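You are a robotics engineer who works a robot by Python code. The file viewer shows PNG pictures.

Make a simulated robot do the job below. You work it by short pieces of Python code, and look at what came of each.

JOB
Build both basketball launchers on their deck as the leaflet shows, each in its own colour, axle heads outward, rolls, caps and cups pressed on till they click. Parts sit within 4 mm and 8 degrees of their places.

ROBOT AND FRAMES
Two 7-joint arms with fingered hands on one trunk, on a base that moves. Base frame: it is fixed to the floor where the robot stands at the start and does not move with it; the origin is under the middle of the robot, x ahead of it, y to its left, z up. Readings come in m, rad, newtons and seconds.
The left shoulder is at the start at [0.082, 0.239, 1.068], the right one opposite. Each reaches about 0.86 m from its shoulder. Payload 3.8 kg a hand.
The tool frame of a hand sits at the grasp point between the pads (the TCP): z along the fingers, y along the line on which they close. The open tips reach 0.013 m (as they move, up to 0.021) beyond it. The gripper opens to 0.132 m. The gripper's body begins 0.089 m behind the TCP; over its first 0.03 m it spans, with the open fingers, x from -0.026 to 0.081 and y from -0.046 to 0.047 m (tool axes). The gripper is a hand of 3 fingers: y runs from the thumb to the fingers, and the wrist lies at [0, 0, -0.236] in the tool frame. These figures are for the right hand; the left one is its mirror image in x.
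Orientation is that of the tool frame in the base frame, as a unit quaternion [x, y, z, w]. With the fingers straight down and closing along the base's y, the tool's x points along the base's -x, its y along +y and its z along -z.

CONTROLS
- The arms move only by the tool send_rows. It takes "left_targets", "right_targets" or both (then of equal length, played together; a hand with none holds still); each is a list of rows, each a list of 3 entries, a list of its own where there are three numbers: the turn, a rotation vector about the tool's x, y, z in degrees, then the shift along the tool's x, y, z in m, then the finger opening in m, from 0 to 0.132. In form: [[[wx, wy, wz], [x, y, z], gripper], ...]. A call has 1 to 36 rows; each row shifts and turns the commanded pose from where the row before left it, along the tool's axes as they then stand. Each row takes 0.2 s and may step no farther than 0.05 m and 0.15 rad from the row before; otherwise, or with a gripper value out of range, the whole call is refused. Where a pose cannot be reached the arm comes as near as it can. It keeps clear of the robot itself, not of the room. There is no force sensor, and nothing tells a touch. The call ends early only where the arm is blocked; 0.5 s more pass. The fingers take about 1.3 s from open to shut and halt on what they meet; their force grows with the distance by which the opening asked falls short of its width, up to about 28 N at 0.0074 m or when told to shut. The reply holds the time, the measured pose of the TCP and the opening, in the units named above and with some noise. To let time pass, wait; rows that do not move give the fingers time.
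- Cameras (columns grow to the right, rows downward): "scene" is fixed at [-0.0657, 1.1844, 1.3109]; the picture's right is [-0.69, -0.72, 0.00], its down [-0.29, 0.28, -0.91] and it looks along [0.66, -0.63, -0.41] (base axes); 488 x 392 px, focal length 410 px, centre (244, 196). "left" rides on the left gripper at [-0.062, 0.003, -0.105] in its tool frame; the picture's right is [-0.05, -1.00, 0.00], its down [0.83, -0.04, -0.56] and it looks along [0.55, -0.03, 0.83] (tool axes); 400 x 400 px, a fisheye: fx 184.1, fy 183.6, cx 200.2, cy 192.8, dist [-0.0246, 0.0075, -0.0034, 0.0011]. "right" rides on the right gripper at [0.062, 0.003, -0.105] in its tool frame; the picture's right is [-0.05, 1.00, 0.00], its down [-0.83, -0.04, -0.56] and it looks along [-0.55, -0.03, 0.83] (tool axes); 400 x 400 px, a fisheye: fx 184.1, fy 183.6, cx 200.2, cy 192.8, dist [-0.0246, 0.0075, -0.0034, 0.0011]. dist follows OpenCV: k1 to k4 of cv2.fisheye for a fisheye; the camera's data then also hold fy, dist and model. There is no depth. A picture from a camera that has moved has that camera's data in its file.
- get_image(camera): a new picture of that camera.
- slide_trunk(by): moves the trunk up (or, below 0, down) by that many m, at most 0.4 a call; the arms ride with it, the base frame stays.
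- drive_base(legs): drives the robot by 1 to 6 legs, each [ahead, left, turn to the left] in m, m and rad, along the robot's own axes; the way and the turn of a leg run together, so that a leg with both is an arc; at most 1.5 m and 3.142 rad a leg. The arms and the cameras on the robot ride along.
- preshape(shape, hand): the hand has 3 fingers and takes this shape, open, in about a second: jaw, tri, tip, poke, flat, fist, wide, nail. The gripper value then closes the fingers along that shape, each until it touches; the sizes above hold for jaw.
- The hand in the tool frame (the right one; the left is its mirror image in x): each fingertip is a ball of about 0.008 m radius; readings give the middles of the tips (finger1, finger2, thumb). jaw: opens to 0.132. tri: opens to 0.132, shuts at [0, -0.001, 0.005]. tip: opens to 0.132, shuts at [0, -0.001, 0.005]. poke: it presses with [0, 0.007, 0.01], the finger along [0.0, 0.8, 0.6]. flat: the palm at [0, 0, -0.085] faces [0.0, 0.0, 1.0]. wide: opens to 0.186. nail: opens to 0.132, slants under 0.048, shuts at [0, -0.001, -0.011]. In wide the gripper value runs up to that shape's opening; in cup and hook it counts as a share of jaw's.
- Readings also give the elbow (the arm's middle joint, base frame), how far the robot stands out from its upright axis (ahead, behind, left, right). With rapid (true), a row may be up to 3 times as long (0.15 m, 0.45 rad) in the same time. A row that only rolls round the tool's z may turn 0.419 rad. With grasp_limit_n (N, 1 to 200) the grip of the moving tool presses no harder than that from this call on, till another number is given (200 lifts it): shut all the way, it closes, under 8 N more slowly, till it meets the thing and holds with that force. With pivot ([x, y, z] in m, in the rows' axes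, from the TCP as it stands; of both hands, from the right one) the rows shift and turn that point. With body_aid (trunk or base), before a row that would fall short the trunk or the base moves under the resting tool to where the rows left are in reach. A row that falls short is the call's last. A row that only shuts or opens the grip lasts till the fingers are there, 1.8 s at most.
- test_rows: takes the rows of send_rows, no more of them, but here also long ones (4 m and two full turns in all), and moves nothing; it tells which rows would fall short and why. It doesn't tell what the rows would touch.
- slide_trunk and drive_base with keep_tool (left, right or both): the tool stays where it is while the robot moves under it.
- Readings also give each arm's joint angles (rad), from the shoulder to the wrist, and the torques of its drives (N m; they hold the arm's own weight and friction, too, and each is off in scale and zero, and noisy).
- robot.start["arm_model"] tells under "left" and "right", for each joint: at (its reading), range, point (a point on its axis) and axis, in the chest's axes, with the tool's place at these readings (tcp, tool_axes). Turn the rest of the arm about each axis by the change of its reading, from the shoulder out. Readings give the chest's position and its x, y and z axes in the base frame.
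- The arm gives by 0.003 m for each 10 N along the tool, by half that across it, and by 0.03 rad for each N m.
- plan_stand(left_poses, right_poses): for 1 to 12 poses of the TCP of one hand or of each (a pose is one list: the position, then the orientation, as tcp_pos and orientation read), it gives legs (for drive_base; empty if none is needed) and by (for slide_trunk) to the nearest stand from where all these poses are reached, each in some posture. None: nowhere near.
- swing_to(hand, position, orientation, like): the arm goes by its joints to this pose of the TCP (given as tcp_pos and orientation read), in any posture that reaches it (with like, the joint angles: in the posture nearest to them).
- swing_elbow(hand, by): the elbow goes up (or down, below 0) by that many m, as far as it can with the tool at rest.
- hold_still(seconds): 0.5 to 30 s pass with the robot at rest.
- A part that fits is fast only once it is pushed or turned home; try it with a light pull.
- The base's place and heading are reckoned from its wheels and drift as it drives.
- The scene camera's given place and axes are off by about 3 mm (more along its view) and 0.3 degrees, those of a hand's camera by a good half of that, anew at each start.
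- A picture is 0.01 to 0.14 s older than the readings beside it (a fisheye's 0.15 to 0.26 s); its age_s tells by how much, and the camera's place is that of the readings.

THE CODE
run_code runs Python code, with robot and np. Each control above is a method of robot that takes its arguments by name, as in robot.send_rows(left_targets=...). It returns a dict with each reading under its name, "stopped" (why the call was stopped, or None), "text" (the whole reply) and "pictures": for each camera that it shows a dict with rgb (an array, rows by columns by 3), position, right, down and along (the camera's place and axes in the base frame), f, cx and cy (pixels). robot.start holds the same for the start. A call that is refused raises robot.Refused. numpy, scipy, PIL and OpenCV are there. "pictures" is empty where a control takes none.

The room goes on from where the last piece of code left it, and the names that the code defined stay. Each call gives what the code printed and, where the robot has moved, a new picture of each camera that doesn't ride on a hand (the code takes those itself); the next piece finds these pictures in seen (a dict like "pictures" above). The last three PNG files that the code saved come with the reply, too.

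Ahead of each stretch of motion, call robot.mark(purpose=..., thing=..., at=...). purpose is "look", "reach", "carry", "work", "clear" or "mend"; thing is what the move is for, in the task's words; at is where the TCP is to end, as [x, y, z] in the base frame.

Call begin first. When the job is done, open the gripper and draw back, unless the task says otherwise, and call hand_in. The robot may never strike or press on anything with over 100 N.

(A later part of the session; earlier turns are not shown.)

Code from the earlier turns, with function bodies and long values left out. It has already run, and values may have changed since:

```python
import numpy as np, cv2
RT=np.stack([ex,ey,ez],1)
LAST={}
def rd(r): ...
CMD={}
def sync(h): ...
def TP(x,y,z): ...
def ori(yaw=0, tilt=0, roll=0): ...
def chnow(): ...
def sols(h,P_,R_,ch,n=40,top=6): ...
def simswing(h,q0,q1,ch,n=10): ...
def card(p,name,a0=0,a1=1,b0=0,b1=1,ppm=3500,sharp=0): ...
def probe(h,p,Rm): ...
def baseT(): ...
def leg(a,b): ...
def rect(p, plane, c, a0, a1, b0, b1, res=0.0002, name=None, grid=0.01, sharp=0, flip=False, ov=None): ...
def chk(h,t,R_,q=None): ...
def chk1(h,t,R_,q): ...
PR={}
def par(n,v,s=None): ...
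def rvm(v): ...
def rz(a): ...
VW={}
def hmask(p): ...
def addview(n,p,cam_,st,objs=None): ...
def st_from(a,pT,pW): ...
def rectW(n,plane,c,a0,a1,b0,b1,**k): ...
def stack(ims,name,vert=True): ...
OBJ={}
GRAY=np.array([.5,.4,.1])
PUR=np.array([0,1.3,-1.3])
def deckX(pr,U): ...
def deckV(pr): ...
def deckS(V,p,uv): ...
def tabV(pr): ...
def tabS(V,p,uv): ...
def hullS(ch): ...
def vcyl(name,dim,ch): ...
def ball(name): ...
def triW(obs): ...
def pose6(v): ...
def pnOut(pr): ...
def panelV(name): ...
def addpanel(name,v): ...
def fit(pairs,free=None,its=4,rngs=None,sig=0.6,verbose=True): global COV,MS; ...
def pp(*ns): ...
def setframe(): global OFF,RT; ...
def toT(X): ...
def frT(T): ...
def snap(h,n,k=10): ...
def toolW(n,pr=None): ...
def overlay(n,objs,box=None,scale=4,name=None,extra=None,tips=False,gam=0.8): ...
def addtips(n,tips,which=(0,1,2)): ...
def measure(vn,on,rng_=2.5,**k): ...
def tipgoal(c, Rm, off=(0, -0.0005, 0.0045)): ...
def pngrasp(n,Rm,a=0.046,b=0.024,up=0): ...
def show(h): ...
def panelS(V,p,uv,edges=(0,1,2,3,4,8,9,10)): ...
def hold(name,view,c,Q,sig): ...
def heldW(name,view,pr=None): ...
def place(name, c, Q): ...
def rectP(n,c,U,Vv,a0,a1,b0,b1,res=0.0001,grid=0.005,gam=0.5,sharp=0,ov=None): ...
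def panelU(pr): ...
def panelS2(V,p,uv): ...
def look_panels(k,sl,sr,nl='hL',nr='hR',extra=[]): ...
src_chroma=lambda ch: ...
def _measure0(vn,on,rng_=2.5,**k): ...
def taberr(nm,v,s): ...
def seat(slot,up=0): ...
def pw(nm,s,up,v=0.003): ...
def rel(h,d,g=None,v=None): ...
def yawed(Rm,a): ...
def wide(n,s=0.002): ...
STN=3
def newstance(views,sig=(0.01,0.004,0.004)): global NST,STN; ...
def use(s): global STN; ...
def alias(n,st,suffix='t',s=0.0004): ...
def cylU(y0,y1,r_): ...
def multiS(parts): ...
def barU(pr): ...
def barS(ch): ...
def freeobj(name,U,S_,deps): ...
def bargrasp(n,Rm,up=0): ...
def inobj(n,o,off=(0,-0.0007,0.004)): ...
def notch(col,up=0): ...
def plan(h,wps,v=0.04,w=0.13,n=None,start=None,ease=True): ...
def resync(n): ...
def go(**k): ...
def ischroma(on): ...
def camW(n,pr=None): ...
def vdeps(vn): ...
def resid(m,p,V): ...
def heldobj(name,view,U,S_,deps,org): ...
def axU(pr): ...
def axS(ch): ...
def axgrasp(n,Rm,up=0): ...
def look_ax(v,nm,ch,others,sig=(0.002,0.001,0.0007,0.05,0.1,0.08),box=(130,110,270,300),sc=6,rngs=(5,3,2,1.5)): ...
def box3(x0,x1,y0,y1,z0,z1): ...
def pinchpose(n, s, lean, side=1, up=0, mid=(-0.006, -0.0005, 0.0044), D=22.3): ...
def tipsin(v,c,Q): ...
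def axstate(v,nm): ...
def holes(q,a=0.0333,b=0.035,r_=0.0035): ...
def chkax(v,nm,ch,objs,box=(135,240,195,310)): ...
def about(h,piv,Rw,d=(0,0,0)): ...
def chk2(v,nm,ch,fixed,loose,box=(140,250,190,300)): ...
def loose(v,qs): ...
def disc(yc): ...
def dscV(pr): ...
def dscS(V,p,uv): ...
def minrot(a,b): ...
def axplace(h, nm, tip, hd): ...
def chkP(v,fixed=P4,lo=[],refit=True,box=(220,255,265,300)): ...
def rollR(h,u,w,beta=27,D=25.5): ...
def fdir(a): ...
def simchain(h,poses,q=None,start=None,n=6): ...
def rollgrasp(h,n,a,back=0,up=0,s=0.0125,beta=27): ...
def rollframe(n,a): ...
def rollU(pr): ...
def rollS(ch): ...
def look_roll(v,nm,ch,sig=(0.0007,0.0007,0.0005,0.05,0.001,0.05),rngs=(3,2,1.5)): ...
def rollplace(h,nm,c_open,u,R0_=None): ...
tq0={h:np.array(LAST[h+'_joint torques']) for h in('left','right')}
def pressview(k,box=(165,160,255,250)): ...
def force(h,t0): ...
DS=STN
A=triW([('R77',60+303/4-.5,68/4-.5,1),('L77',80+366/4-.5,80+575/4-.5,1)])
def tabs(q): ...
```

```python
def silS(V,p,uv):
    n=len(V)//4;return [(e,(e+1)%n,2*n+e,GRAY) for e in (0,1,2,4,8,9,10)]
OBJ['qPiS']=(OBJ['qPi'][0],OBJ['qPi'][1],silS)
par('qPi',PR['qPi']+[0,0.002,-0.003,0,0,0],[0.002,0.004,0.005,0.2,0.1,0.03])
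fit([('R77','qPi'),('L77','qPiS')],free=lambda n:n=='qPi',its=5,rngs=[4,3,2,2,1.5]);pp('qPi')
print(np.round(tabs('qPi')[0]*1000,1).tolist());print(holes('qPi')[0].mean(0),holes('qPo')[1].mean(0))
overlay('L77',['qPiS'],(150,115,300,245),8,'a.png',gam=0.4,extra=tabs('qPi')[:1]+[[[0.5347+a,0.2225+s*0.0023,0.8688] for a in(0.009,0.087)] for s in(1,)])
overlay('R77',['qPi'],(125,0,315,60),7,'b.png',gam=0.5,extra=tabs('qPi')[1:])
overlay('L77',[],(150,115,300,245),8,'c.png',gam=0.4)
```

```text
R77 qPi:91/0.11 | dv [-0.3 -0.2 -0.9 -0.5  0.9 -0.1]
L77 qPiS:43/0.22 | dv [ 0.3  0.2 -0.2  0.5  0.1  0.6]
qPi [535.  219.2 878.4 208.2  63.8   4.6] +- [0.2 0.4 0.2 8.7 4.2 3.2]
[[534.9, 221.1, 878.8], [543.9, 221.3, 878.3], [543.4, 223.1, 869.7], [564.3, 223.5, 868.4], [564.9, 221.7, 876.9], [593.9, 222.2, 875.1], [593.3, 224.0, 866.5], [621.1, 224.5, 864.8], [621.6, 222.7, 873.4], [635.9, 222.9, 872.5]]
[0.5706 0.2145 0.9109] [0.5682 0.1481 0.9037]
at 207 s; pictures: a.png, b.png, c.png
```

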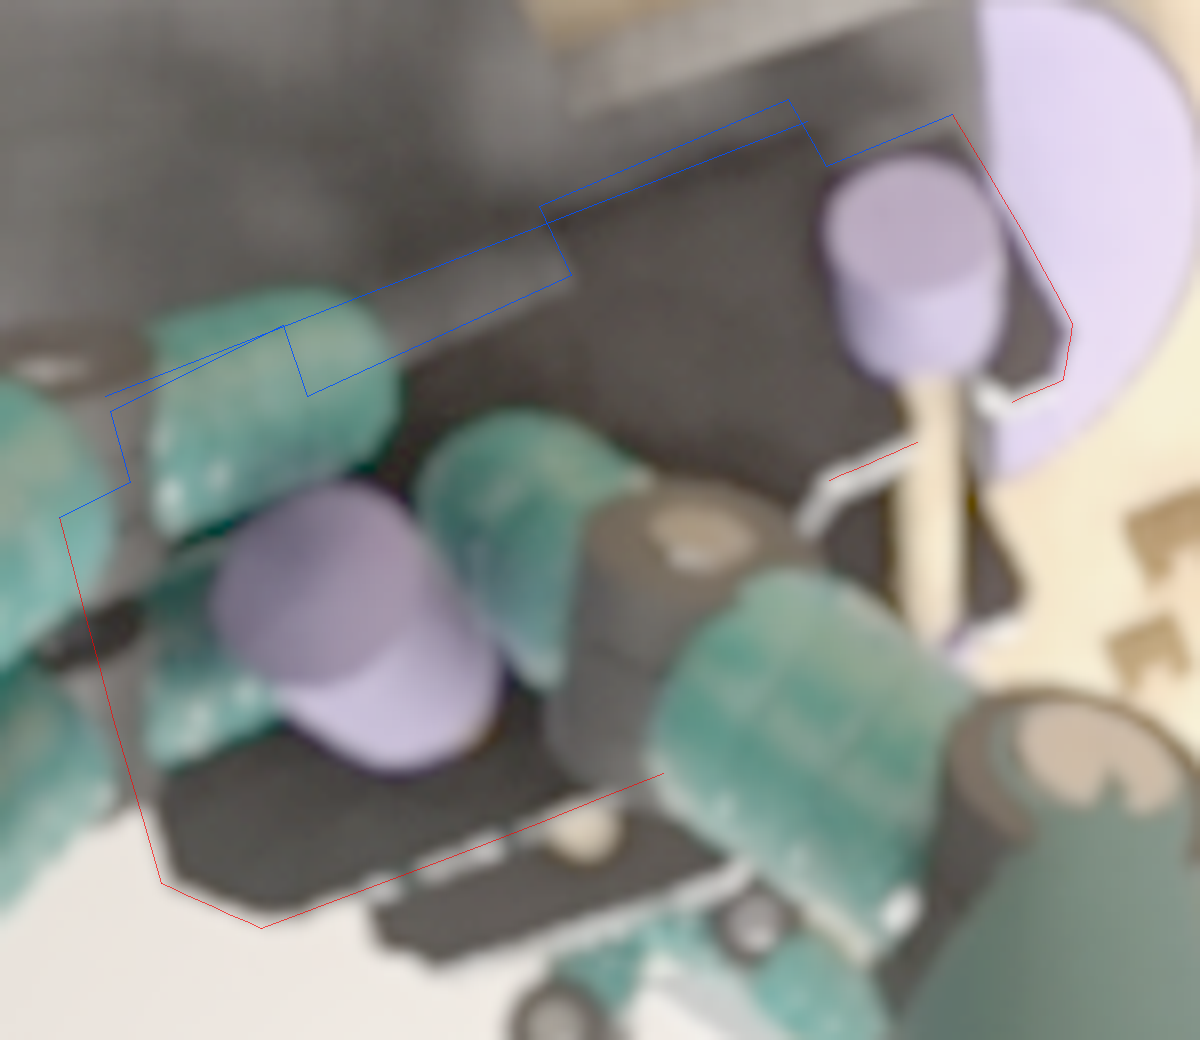

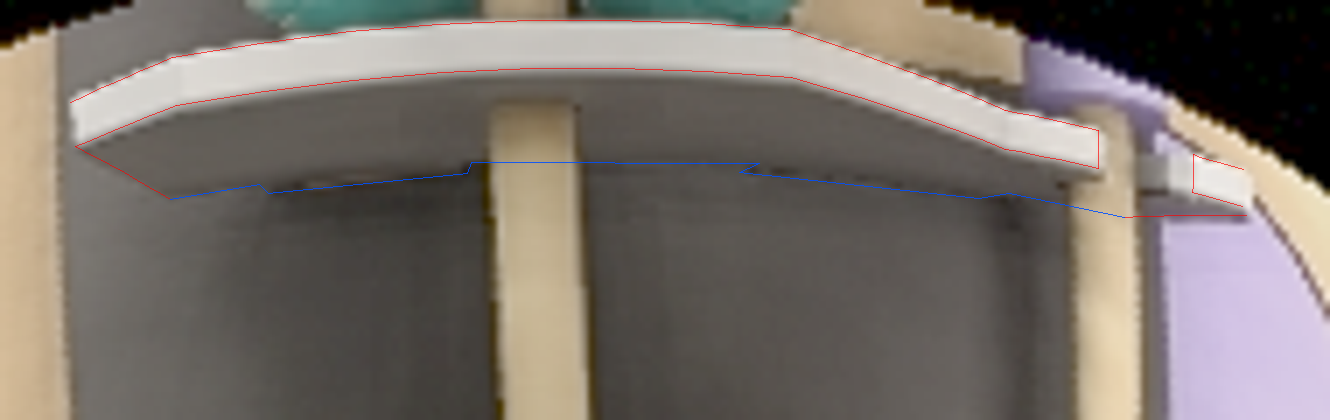

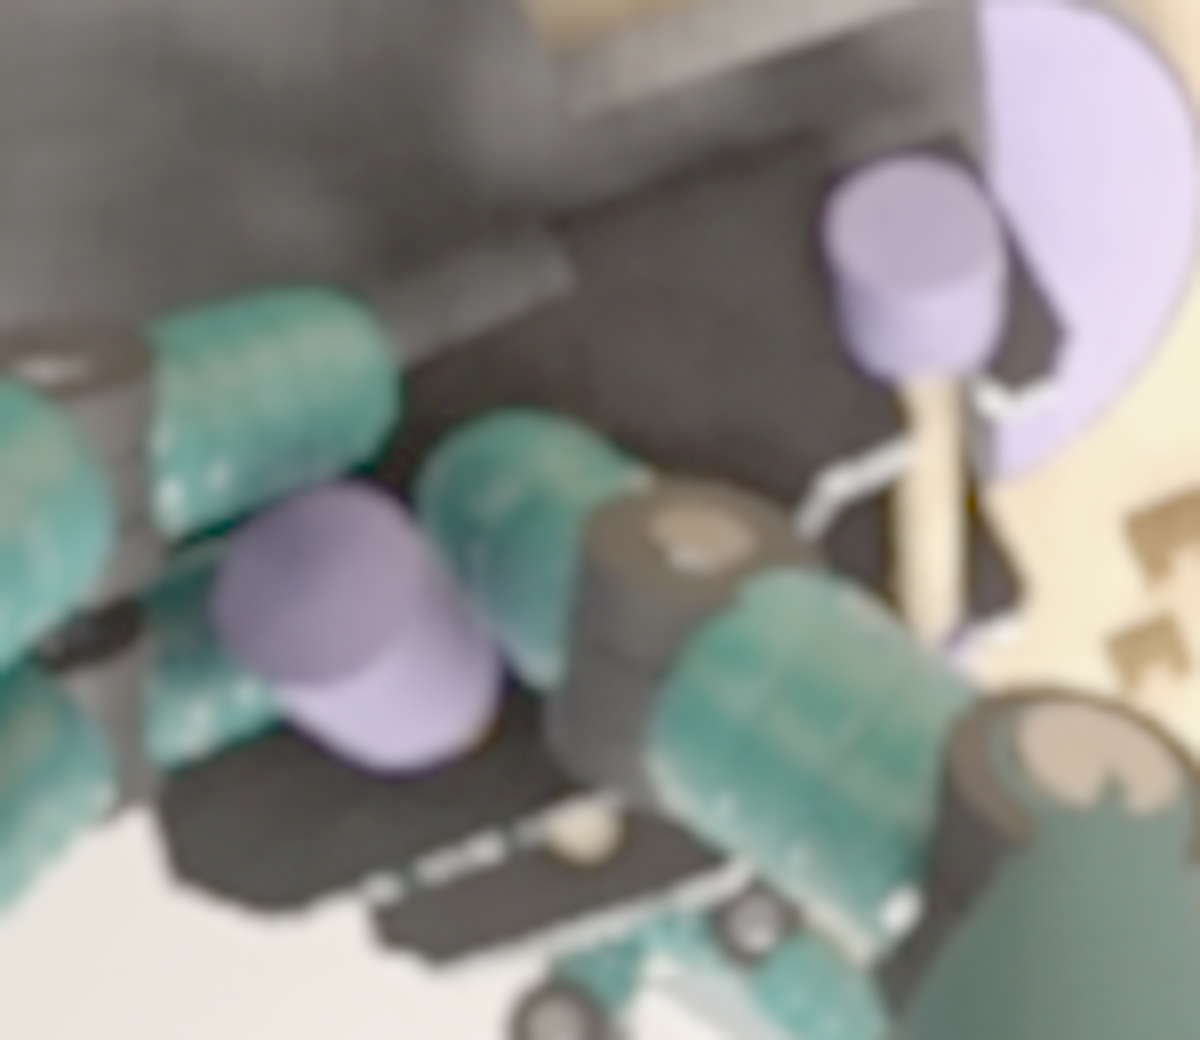

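```python
robot.mark(purpose='mend',thing='inner purple side panel back into its slots',at=(CMD['left'][0]+RT@[0,0.011,-0.005]).tolist())
r=go(left=[rel('left',(0.0,0.005,-0.001)),rel('left',(0.0,0.011,-0.005))],right=[rel('right',(0,0.004,0))],n=6,rest=2,quiet=True)
def panview(k):
    vl,vr='L%d'%k,'R%d'%k;snap('left',vl);snap('right',vr)
    for v in(vl,vr): fit([(v,x) for x in('deck','dsc')],free=lambda n:n=='v_'+v,its=4,rngs=[4,3,2,1.5])
    loose(vr,['qPo'])
    overlay(vl,['deck','dsc','qPiS'],(140,105,310,255),7,'a.png',gam=0.45,extra=tabs('qPi')[:1])
    overlay(vr,['deck','dsc','qPi','qPo'],(110,0,330,190),5,'b.png',gam=0.5)
panview(78)
```

```text
L78 deck:56/0.20 dsc:29/0.25 | dv [ 0.6 -0.6 -0.  -0.7 -0.9  0.5]
R78 deck:82/0.19 dsc:40/0.44 | dv [ 0.6 -2.5 -1.1 -2.8  0.1  0.2]
qPo [ 535.1  147.8  868.9 -104.7   -1.1   -0.7] +- [0.4 0.5 0.5 9.2 5.  2.8]
at 209 s; pictures: scene, a.png, b.png
```

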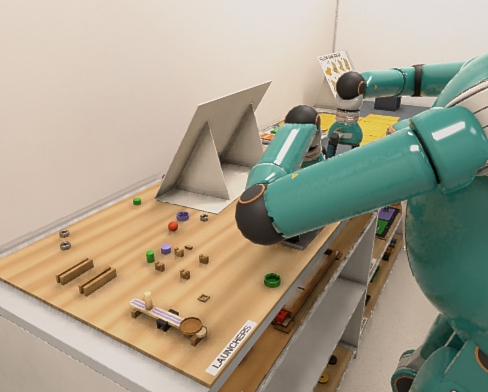

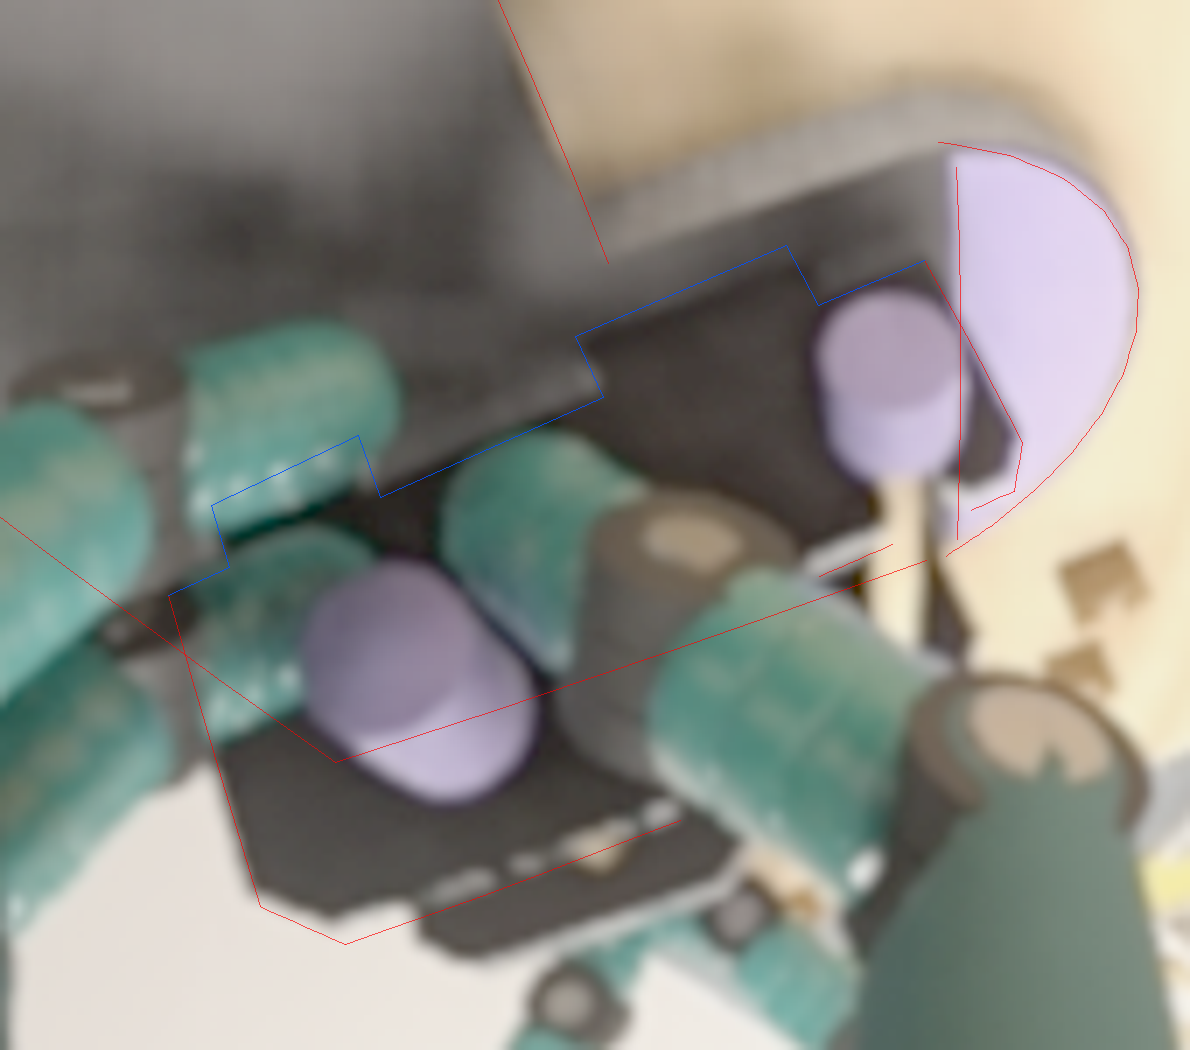

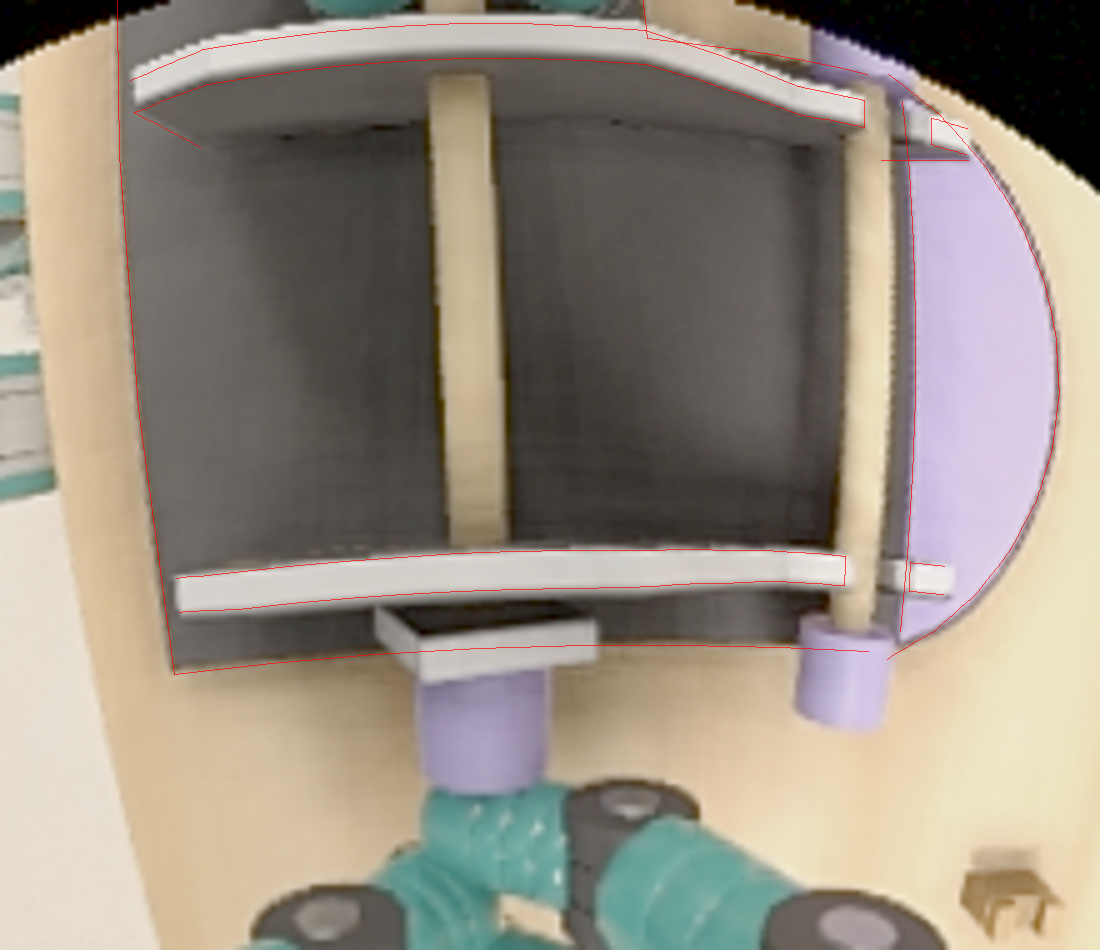

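```python
def restance(views,objs=('deck','dsc'),guess=(0,0,0),rngs=(5,4,3,2,1.5)):
    global DS
    newstance(views,sig=(0.02,0.01,0.01));DS=STN;PR['st%d'%DS]+=guess
    for v in views: PR['v_'+v][:]=0
    fit([(v,x) for v in views for x in objs],free=lambda n:n=='st%d'%DS,its=len(rngs),rngs=rngs,verbose=False)
    fit([(v,x) for v in views for x in objs],free=lambda n:n=='st%d'%DS or n in['v_'+v for v in views],its=2,rngs=[2,1.5]);setframe();print('stance',DS,PR['st%d'%DS])
restance(['L78','R78'],guess=(0,0,-0.002))
par('qPi',PR['qPi'],[0.002,0.004,0.005,0.2,0.1,0.03])
fit([('R78','qPi'),('L78','qPiS')],free=lambda n:n=='qPi',its=5,rngs=[4,3,2,2,1.5]);pp('qPi');loose('R78',['qPo'])
print(np.round(tabs('qPi')[0]*1000,1).tolist());print(holes('qPi')[0].mean(0),holes('qPo')[1].mean(0))
print(np.round(OBJ['qPi'][1](PR)[12:24]*1000,1).tolist())
for v in('L78','R78'):
    tp,Rm=toolW(v);print(v,np.round((tp+VW[v]['p']['tips']@Rm.T)*1000,1).tolist())
overlay('L78',['qPiS'],(140,105,310,255),7,'a.png',gam=0.45,extra=tabs('qPi')[:1])
overlay('R78',['qPi'],(125,0,315,60),7,'b.png',gam=0.5)
```

```text
L78 deck:56/0.11 dsc:30/0.30 | dv [ 0.3  0.2 -0.2  0.4  0.6  0.3]
R78 deck:84/0.15 dsc:40/0.36 | dv [-0.3 -0.2 -1.3 -0.6  0.9  0.2]
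stance 7 [ 0.2665  0.0063 -0.0256]
R78 qPi:98/0.10 | dv [-0.3 -0.2 -1.3 -0.6  0.9  0.2]
L78 qPiS:44/0.25 | dv [ 0.3  0.2 -0.2  0.4  0.6  0.3]
qPi [535.3 220.  876.6 194.4  54.1   1.7] +- [0.2 0.5 0.2 9.6 4.2 3.7]
qPo [535.5 147.9 869.2 -95.2  -2.   -0.1] +- [0.4 0.5 0.5 9.  4.9 2.8]
[[535.3, 222.0, 877.0], [544.3, 222.1, 876.5], [543.8, 223.8, 867.9], [564.8, 224.1, 866.7], [565.3, 222.4, 875.4], [594.3, 222.7, 873.8], [593.8, 224.4, 865.2], [621.5, 224.7, 863.7], [622.0, 223.1, 872.4], [636.3, 223.2, 871.6]]
[0.5706 0.2157 0.9095] [0.5689 0.1492 0.9043]
[[535.3, 218.1, 876.2], [537.5, 210.2, 916.3], [546.6, 208.8, 923.2], [587.1, 209.3, 921.0], [610.1, 213.2, 901.3], [619.0, 213.4, 900.8], [618.3, 216.2, 886.5], [628.1, 216.3, 886.0], [628.9, 213.5, 900.3], [634.4, 213.5, 900.0], [637.6, 214.5, 895.2], [636.3, 219.3, 870.8]]
L78 [[569.9, 252.8, 886.0], [558.8, 234.4, 897.0], [585.3, 234.9, 897.5]]
R78 [[568.3, 117.6, 903.8], [569.5, 93.8, 903.1], [562.5, 105.2, 903.1]]
at 209 s; pictures: a.png, b.png
```

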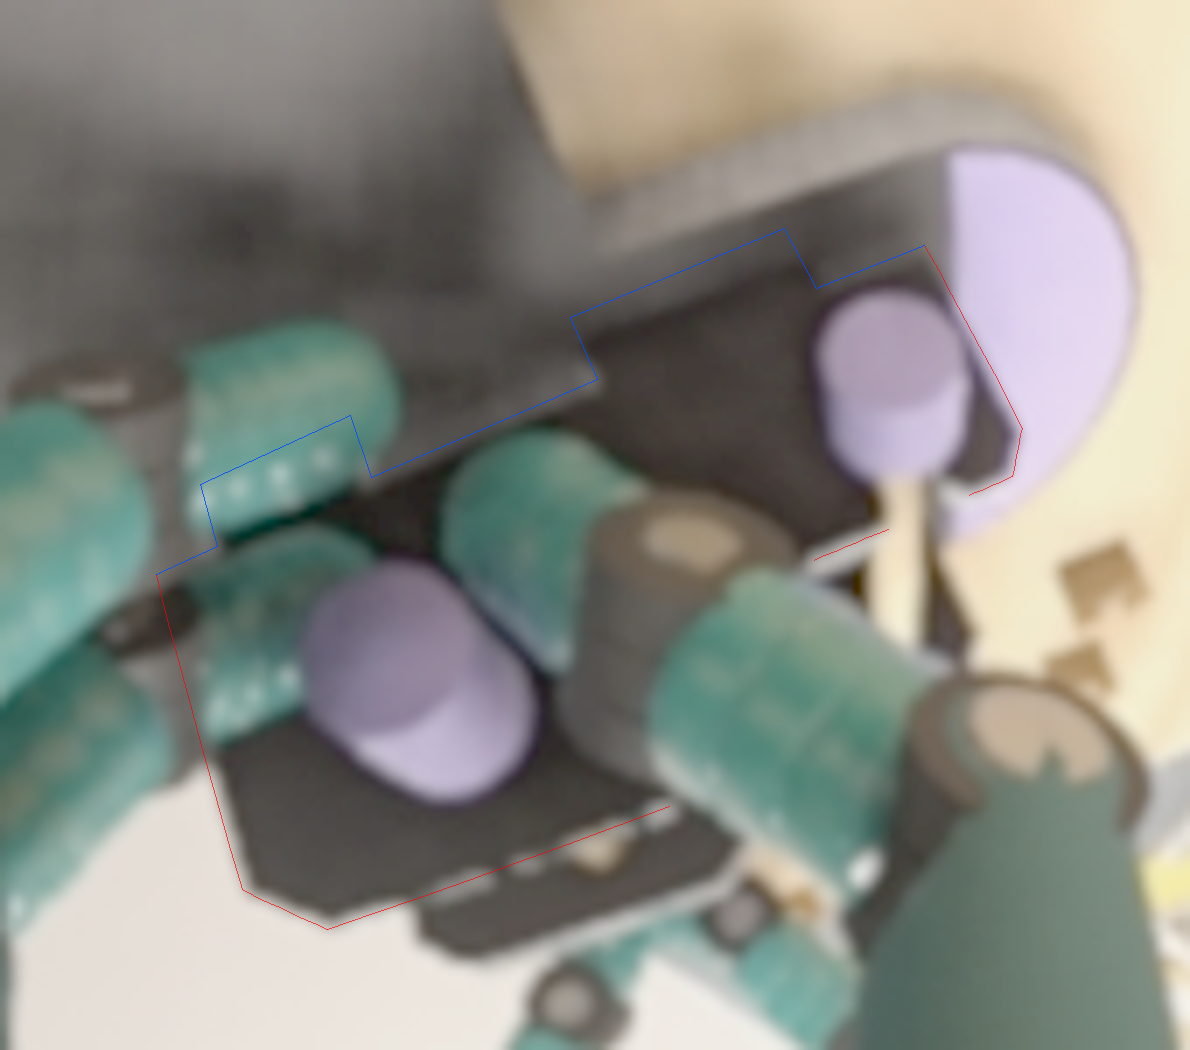

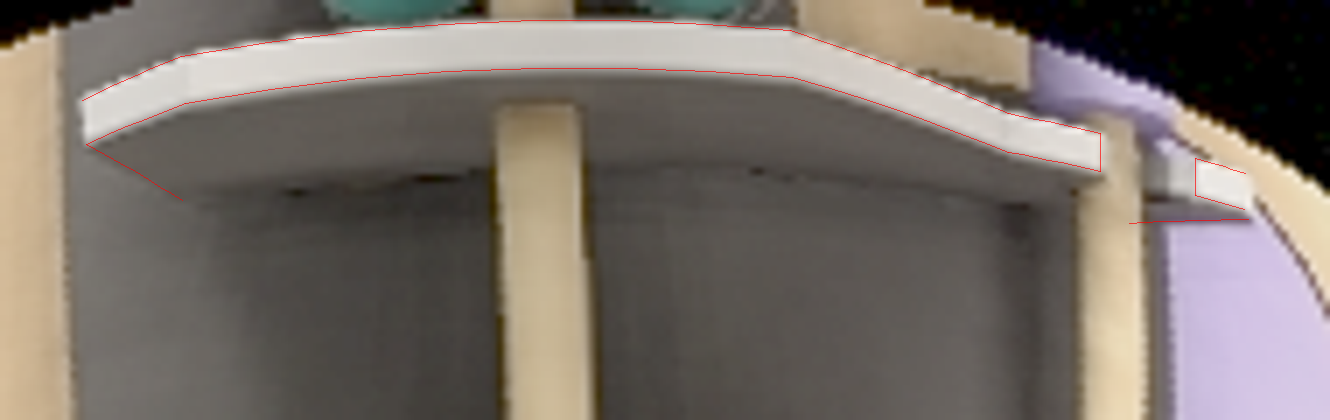

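```python
resync('L78');resync('R78')
Rl=CMD['left'][1];TH_=(0,-0.0395,0.0042)
tg=lambda x,y,z:(tipgoal([x,y,z],Rl,TH_),Rl,0.06)
WL=[rel('left',(0,0.012,0),0.016),rel('left',(0,0.018,0.015),0.05),tg(0.595,0.232,0.938),tg(0.583,0.196,0.936),tg(0.583,0.196,0.9145)+(0.01,)]
WR=[rel('right',(0,-0.010,0))]
if go(left=WL,right=WR,test=True):
    r=go(left=WL,right=WR,v=0.016,rest=2,quiet=True)
    panview(79)
    tp,Rm=toolW('L79');print(np.round((tp+VW['L79']['p']['tips']@Rm.T)*1000,1).tolist())
    overlay('L79',['deck','dsc','qPiS'],(90,90,330,300),5,'a.png',gam=0.45,tips=True)
```

```text
resync left [574.8 241.8 898.3] d [-0.5  2.3 -1.1] [-0.02  0.03  0.04]
resync right [564.3 105.6 907. ] d [-0.9  1.2 -0.7] [ 0.01 -0.05 -0.  ]
10 rows: ['every row is in reach']
L79 deck:63/0.08 dsc:36/0.34 | dv [ 0.6  0.1 -0.9  1.1  0.4 -0. ]
R79 deck:78/0.16 dsc:34/0.49 | dv [-0.3  0.3 -0.9 -0.   0.9  0.5]
qPo [535.3 148.  869.1 -81.5  -1.9  -0.1] +- [0.4 0.5 0.5 8.8 5.  2.7]
[[518.7, 234.3, 891.5], [509.5, 214.6, 902.5], [582.8, 196.7, 914.0]]
at 212 s; pictures: scene, b.png, a.png
```

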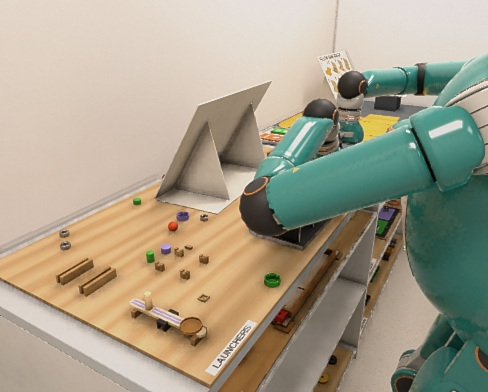

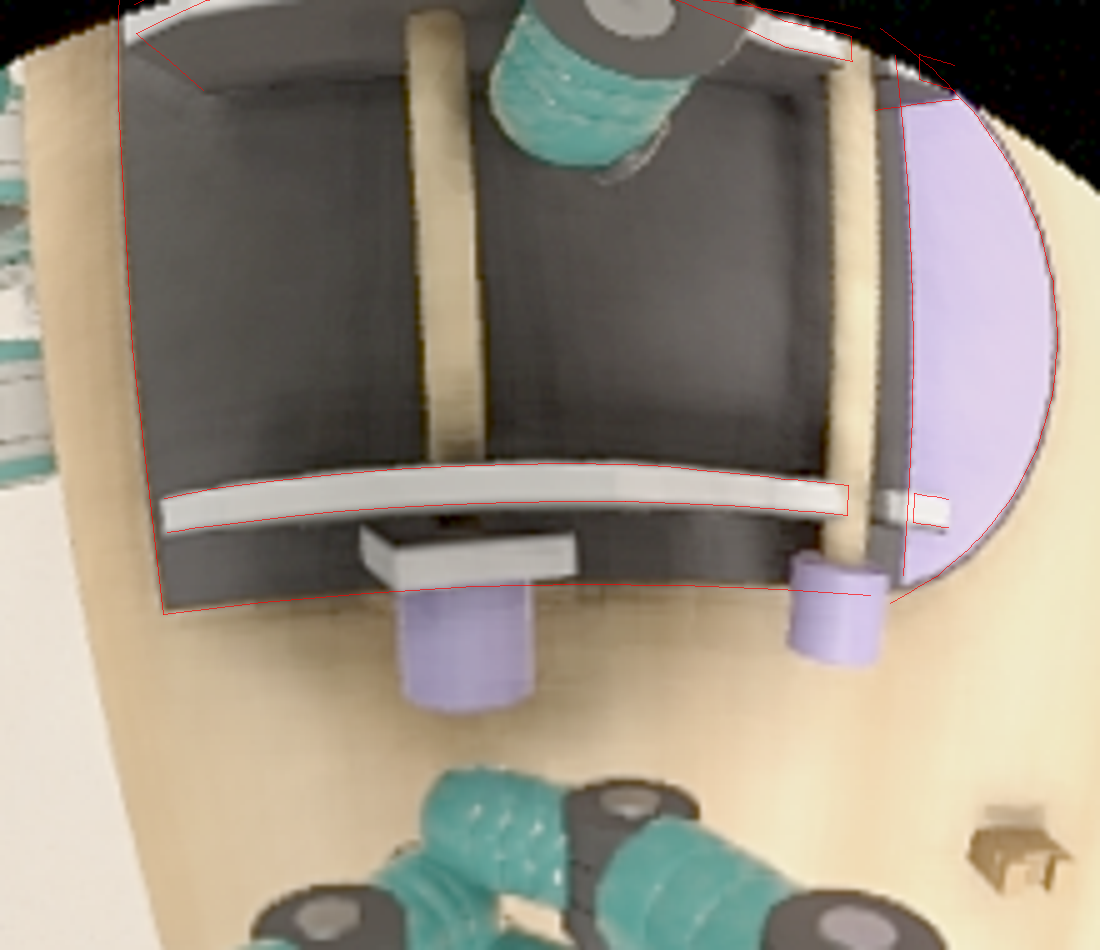

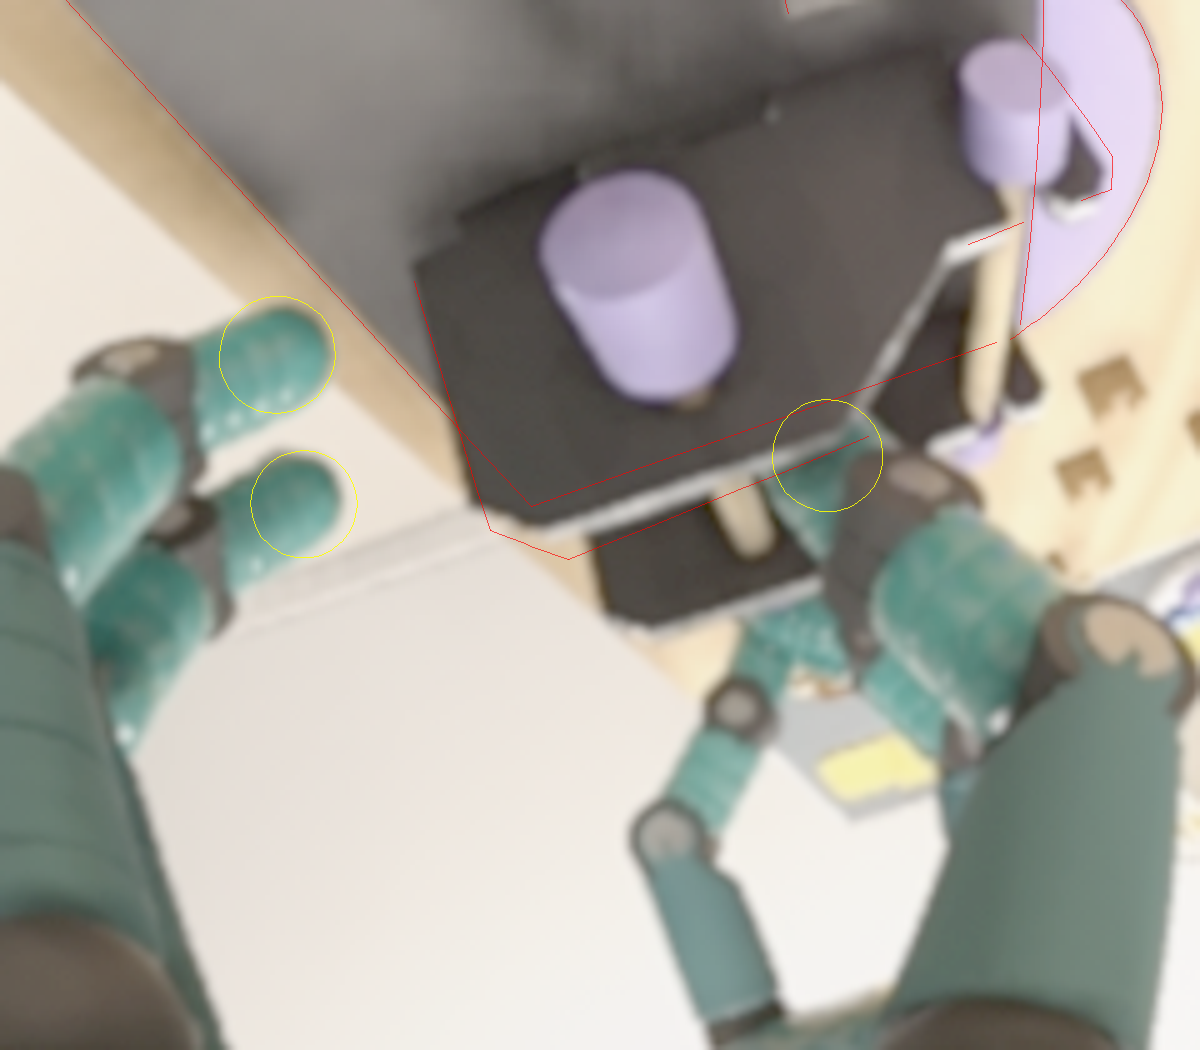

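```python
resync('L79')
r=go(left=[rel('left',(0,0.0165,-0.001))],v=0.004,rest=2,quiet=True)
panview(80)
par('qPi',[0.535,0.2225,0.870,0.0,0.01,0],[0.001,0.001,0.003,0.1,0.05,0.02])
fit([('L80','qPiS'),('R80','qPi')],free=lambda n:n=='qPi',its=5,rngs=[5,3,2,2,1.5]);pp('qPi')
overlay('L80',['deck','dsc','qPiS'],(90,90,330,300),5,'a.png',gam=0.45,tips=True,extra=tabs('qPi')[:1])
```

```text
resync left [547.7 213.1 909.5] d [ 0.  -0.4 -0.3] [ 0.03 -0.02  0.03]
L80 deck:77/0.12 dsc:30/0.33 | dv [ 0.   0.4 -0.2  0.9  0.5  0.9]
R80 deck:80/0.15 dsc:33/0.36 | dv [-0.4 -0.2 -1.  -0.5  0.9  0.3]
qPo [535.  147.9 869.1 -86.   -1.7  -0.4] +- [0.4 0.5 0.5 8.9 5.  2.7]
L80 qPiS:54/0.09 | dv [ 0.   0.4 -0.2  0.9  0.5  0.9]
qPi [535.1 222.6 867.6 -61.9   1.3  -0.9] +- [ 0.2  0.6  1.1 30.8 11.5 11.1]
at 213 s; pictures: scene, b.png, a.png
```

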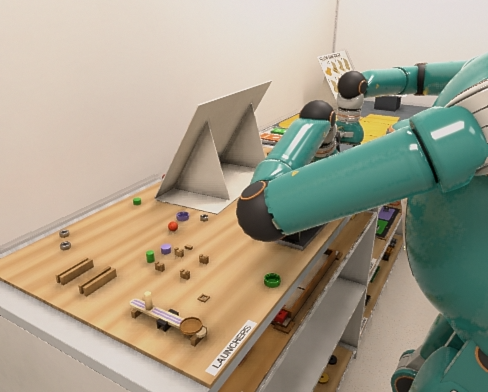

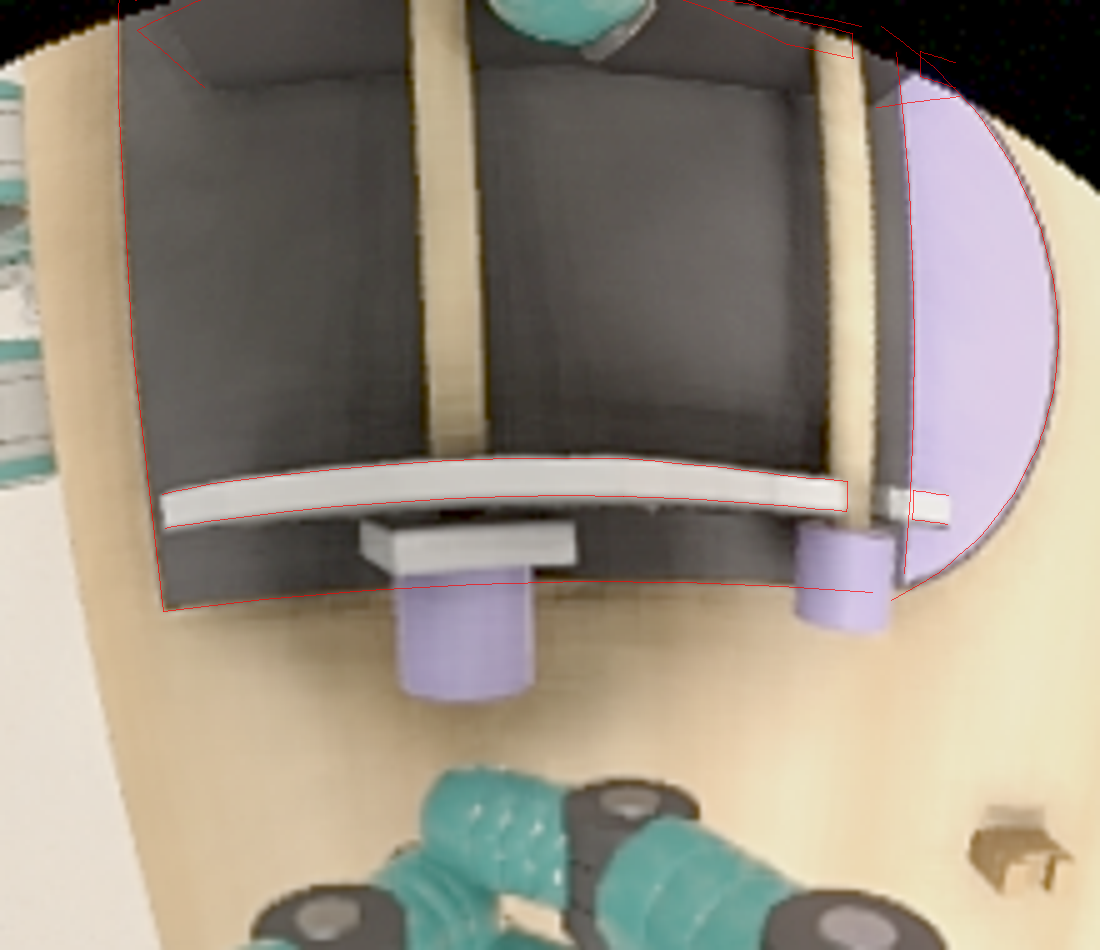

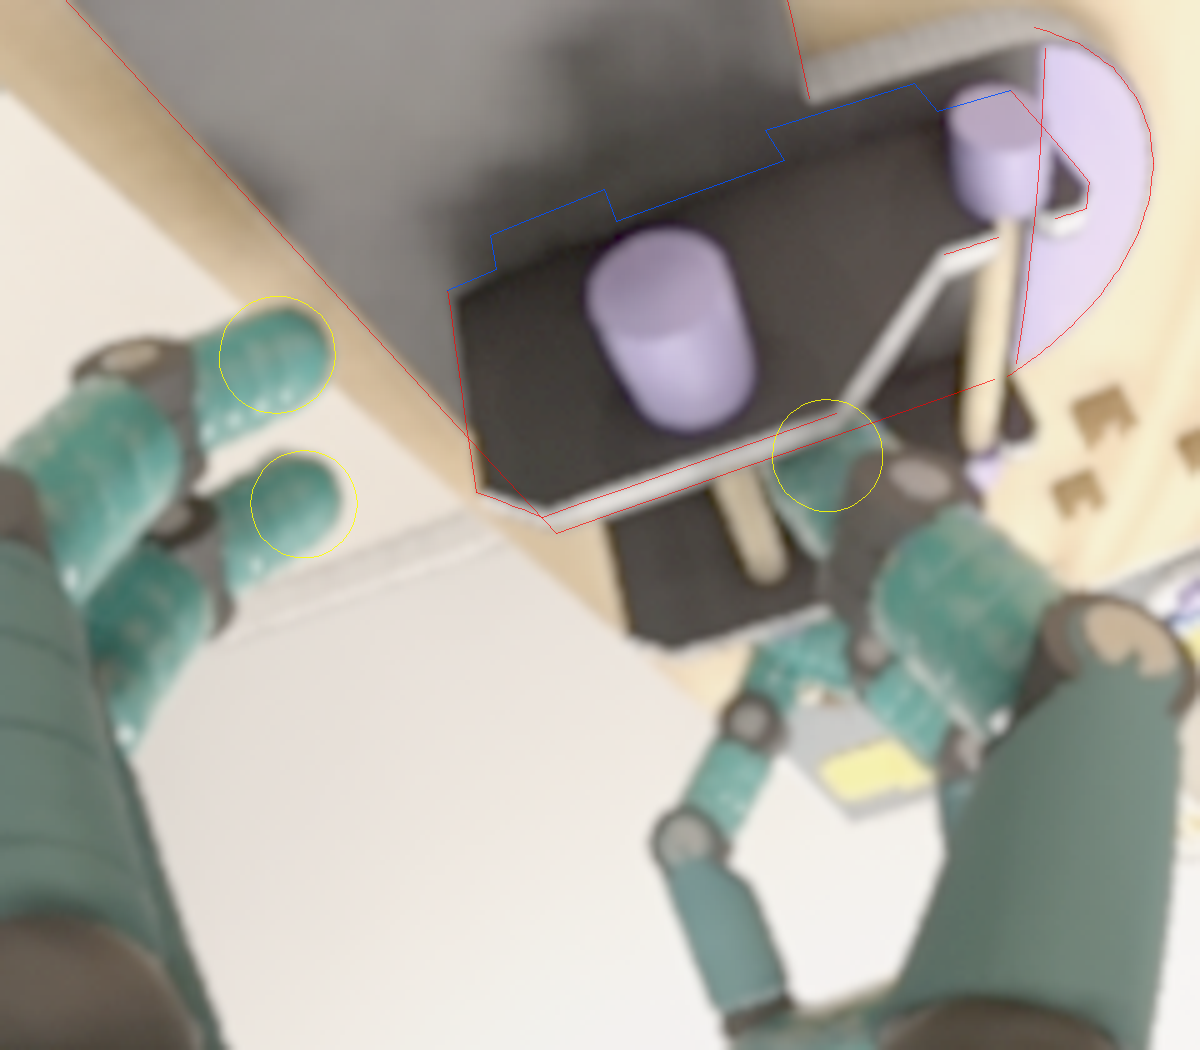

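```python
par('sxP',[0.568,0.146,0.9035,0,-0.25,np.pi],[0.001,0.003,0.0005,0.005,0.2,0.005]);fit([('R80','sxP')],free=lambda n:n=='sxP',its=4,rngs=[4,3,2,1.5]);pp('sxP')
def rollU0(pr): return cylU(0,pr['droll'][1],pr['droll'][0])
par('srP',[0.5683,0.229,0.9033,0,0,0],[0.001,0.004,0.0004,0.005,0.0001,0.005]);freeobj('srP',rollU0,rollS(PUR),['droll'])
fit([('L80','srP')],free=lambda n:n=='srP',its=4,rngs=[4,3,2,1.5]);pp('srP')
print('washer to open end',PR['srP'][1]-PR['sxP'][1])
overlay('L80',['srP','qPiS'],(180,115,270,205),10,'a.png',gam=0.8)
overlay('R80',['sxP','qPo'],(150,60,260,160),9,'b.png',gam=0.8)
```

```text
R80 sxP:108/0.26 | dv [-0.4 -0.2 -1.  -0.5  0.9  0.3]
sxP [ 567.7  146.4  903.5   -0.8 -294.2 3137.3] +- [ 0.1  0.1  0.5  4.9 48.5  2.3]
L80 srP:35/0.98 | dv [ 0.   0.4 -0.2  0.9  0.5  0.9]
srP [569.  229.1 903.6  -0.1  -0.   -0. ] +- [0.2 0.5 0.4 5.  0.1 4.9]
washer to open end 0.08269387424660352
at 213 s; pictures: a.png, b.png
```

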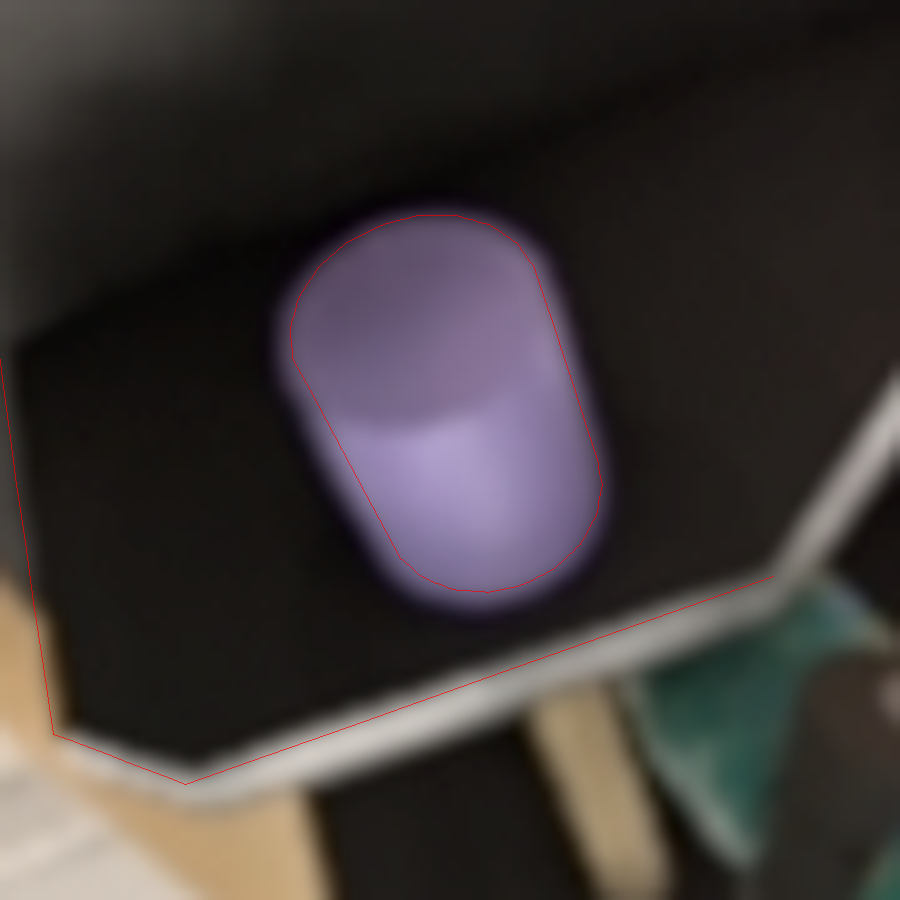

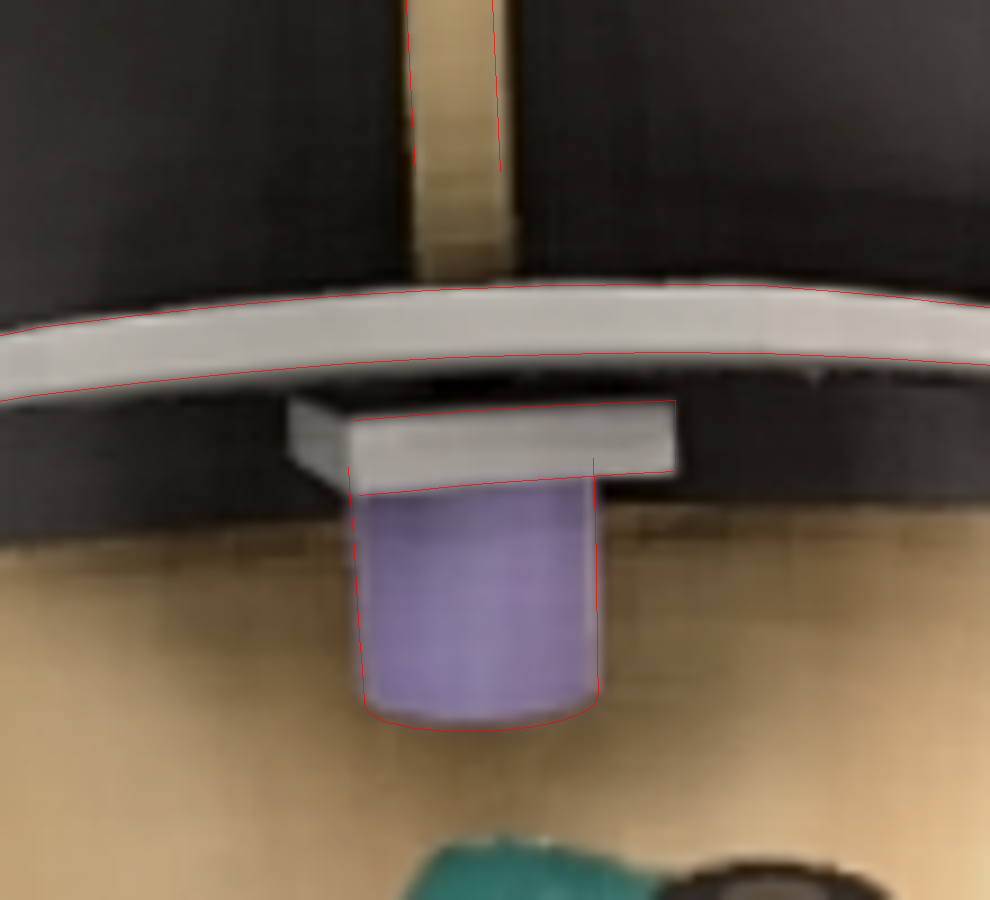

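```python
resync('L80');resync('R80')
Rp=ori(90,0,-15);F2L=(0.012,0.0045,0.0043)
pg=tipgoal([0.5685,0.2494+0.0073+0.004,0.9037],Rp,F2L)
tp,Rm=toolW('R80');f1=tp+Rm@np.array([0.0117,0.0045,0.004]);print(f1)
WR=[rel('right',(0.5675-f1[0],(0.1464-0.0211-0.007-0.002)-f1[1],0.9035-f1[2]))]
WL=[rel('left',(0,-0.002,0.010)),rel('left',(0.003,0.004,0.028),0.05),(pg+RT@[0,0.006,0.028],Rp,0.002),(pg,Rp,0.0,0.01)]
if go(left=WL,right=WR,test=True):
    robot.mark(purpose='work',thing='purple roll pressed on the axle',at=(pg+RT@[0,-0.01,0]).tolist())
    r=go(left=WL,right=WR,v=0.016,rest=3,quiet=True)
    def pv(k,box=(150,130,270,270)):
        vl,vr='L%d'%k,'R%d'%k;snap('left',vl);snap('right',vr)
        for v in(vl,vr): fit([(v,x) for x in('deck','dsc')],free=lambda n:n=='v_'+v,its=4,rngs=[4,3,2,1.5])
        loose(vr,['qPo']);par('sxP',PR['sxP'],[0.001,0.003,0.0005,0.005,0.2,0.005]);fit([(vr,'sxP')],free=lambda n:n=='sxP',its=4,rngs=[4,3,2,1.5],verbose=False);pp('sxP')
        par('srP',PR['srP'],[0.001,0.004,0.0004,0.005,0.0001,0.005]);fit([(vl,'srP')],free=lambda n:n=='srP',its=4,rngs=[3,3,2,1.5],verbose=False);pp('srP');print('span',PR['srP'][1]-PR['sxP'][1])
        for v in(vl,vr):
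            tp,Rm=toolW(v);print(v,np.round(tp*1000,1),np.round((tp+VW[v]['p']['tips']@Rm.T)*1000,1).tolist())
        overlay(vl,['srP','qPiS','deck'],box,8,'a.png',tips=True);overlay(vr,['sxP','qPo','deck','dsc'],(110,0,300,200),5,'b.png',tips=True)
    pv(81);tq0={h:np.array(LAST[h+'_joint torques']) for h in('left','right')}
```

```text
resync left [547.4 229.5 909.2] d [-0.3 -0.1  0.7] [-0.02  0.05 -0.06]
resync right [564.4  95.3 907.5] d [ 0.  -0.3  0.5] [0.01 0.03 0.04]
[0.5688 0.107  0.9036]
12 rows: ['every row is in reach']
L81 deck:89/0.14 dsc:24/0.77 | dv [ 0.4  1.1  0.2  0.5 -0.   1.5]
R81 deck:84/0.10 dsc:40/0.56 | dv [-0.5 -0.2 -0.7 -0.5  1.  -0. ]
qPo [534.6 147.9 868.9 -57.1  -1.5   0.4] +- [0.3 0.5 0.5 8.9 4.9 2.8]
sxP [ 567.7  145.8  903.6   -1.3 -254.3 3135.2] +- [ 0.1  0.2  0.5  5.  41.5  2.1]
srP [569.  228.  903.7  -0.1  -0.   -0.2] +- [0.2 0.8 0.4 5.  0.1 5. ]
span 0.08227068052190475
L81 [573.5 274.9 905. ] [[570.0, 285.5, 898.4], [570.4, 261.7, 904.2], [577.3, 274.0, 901.6]]
R81 [563.5 104.9 907.3] [[567.5, 116.9, 904.1], [568.7, 93.1, 903.4], [561.7, 104.5, 903.4]]
at 216 s; pictures: scene, a.png, b.png
```

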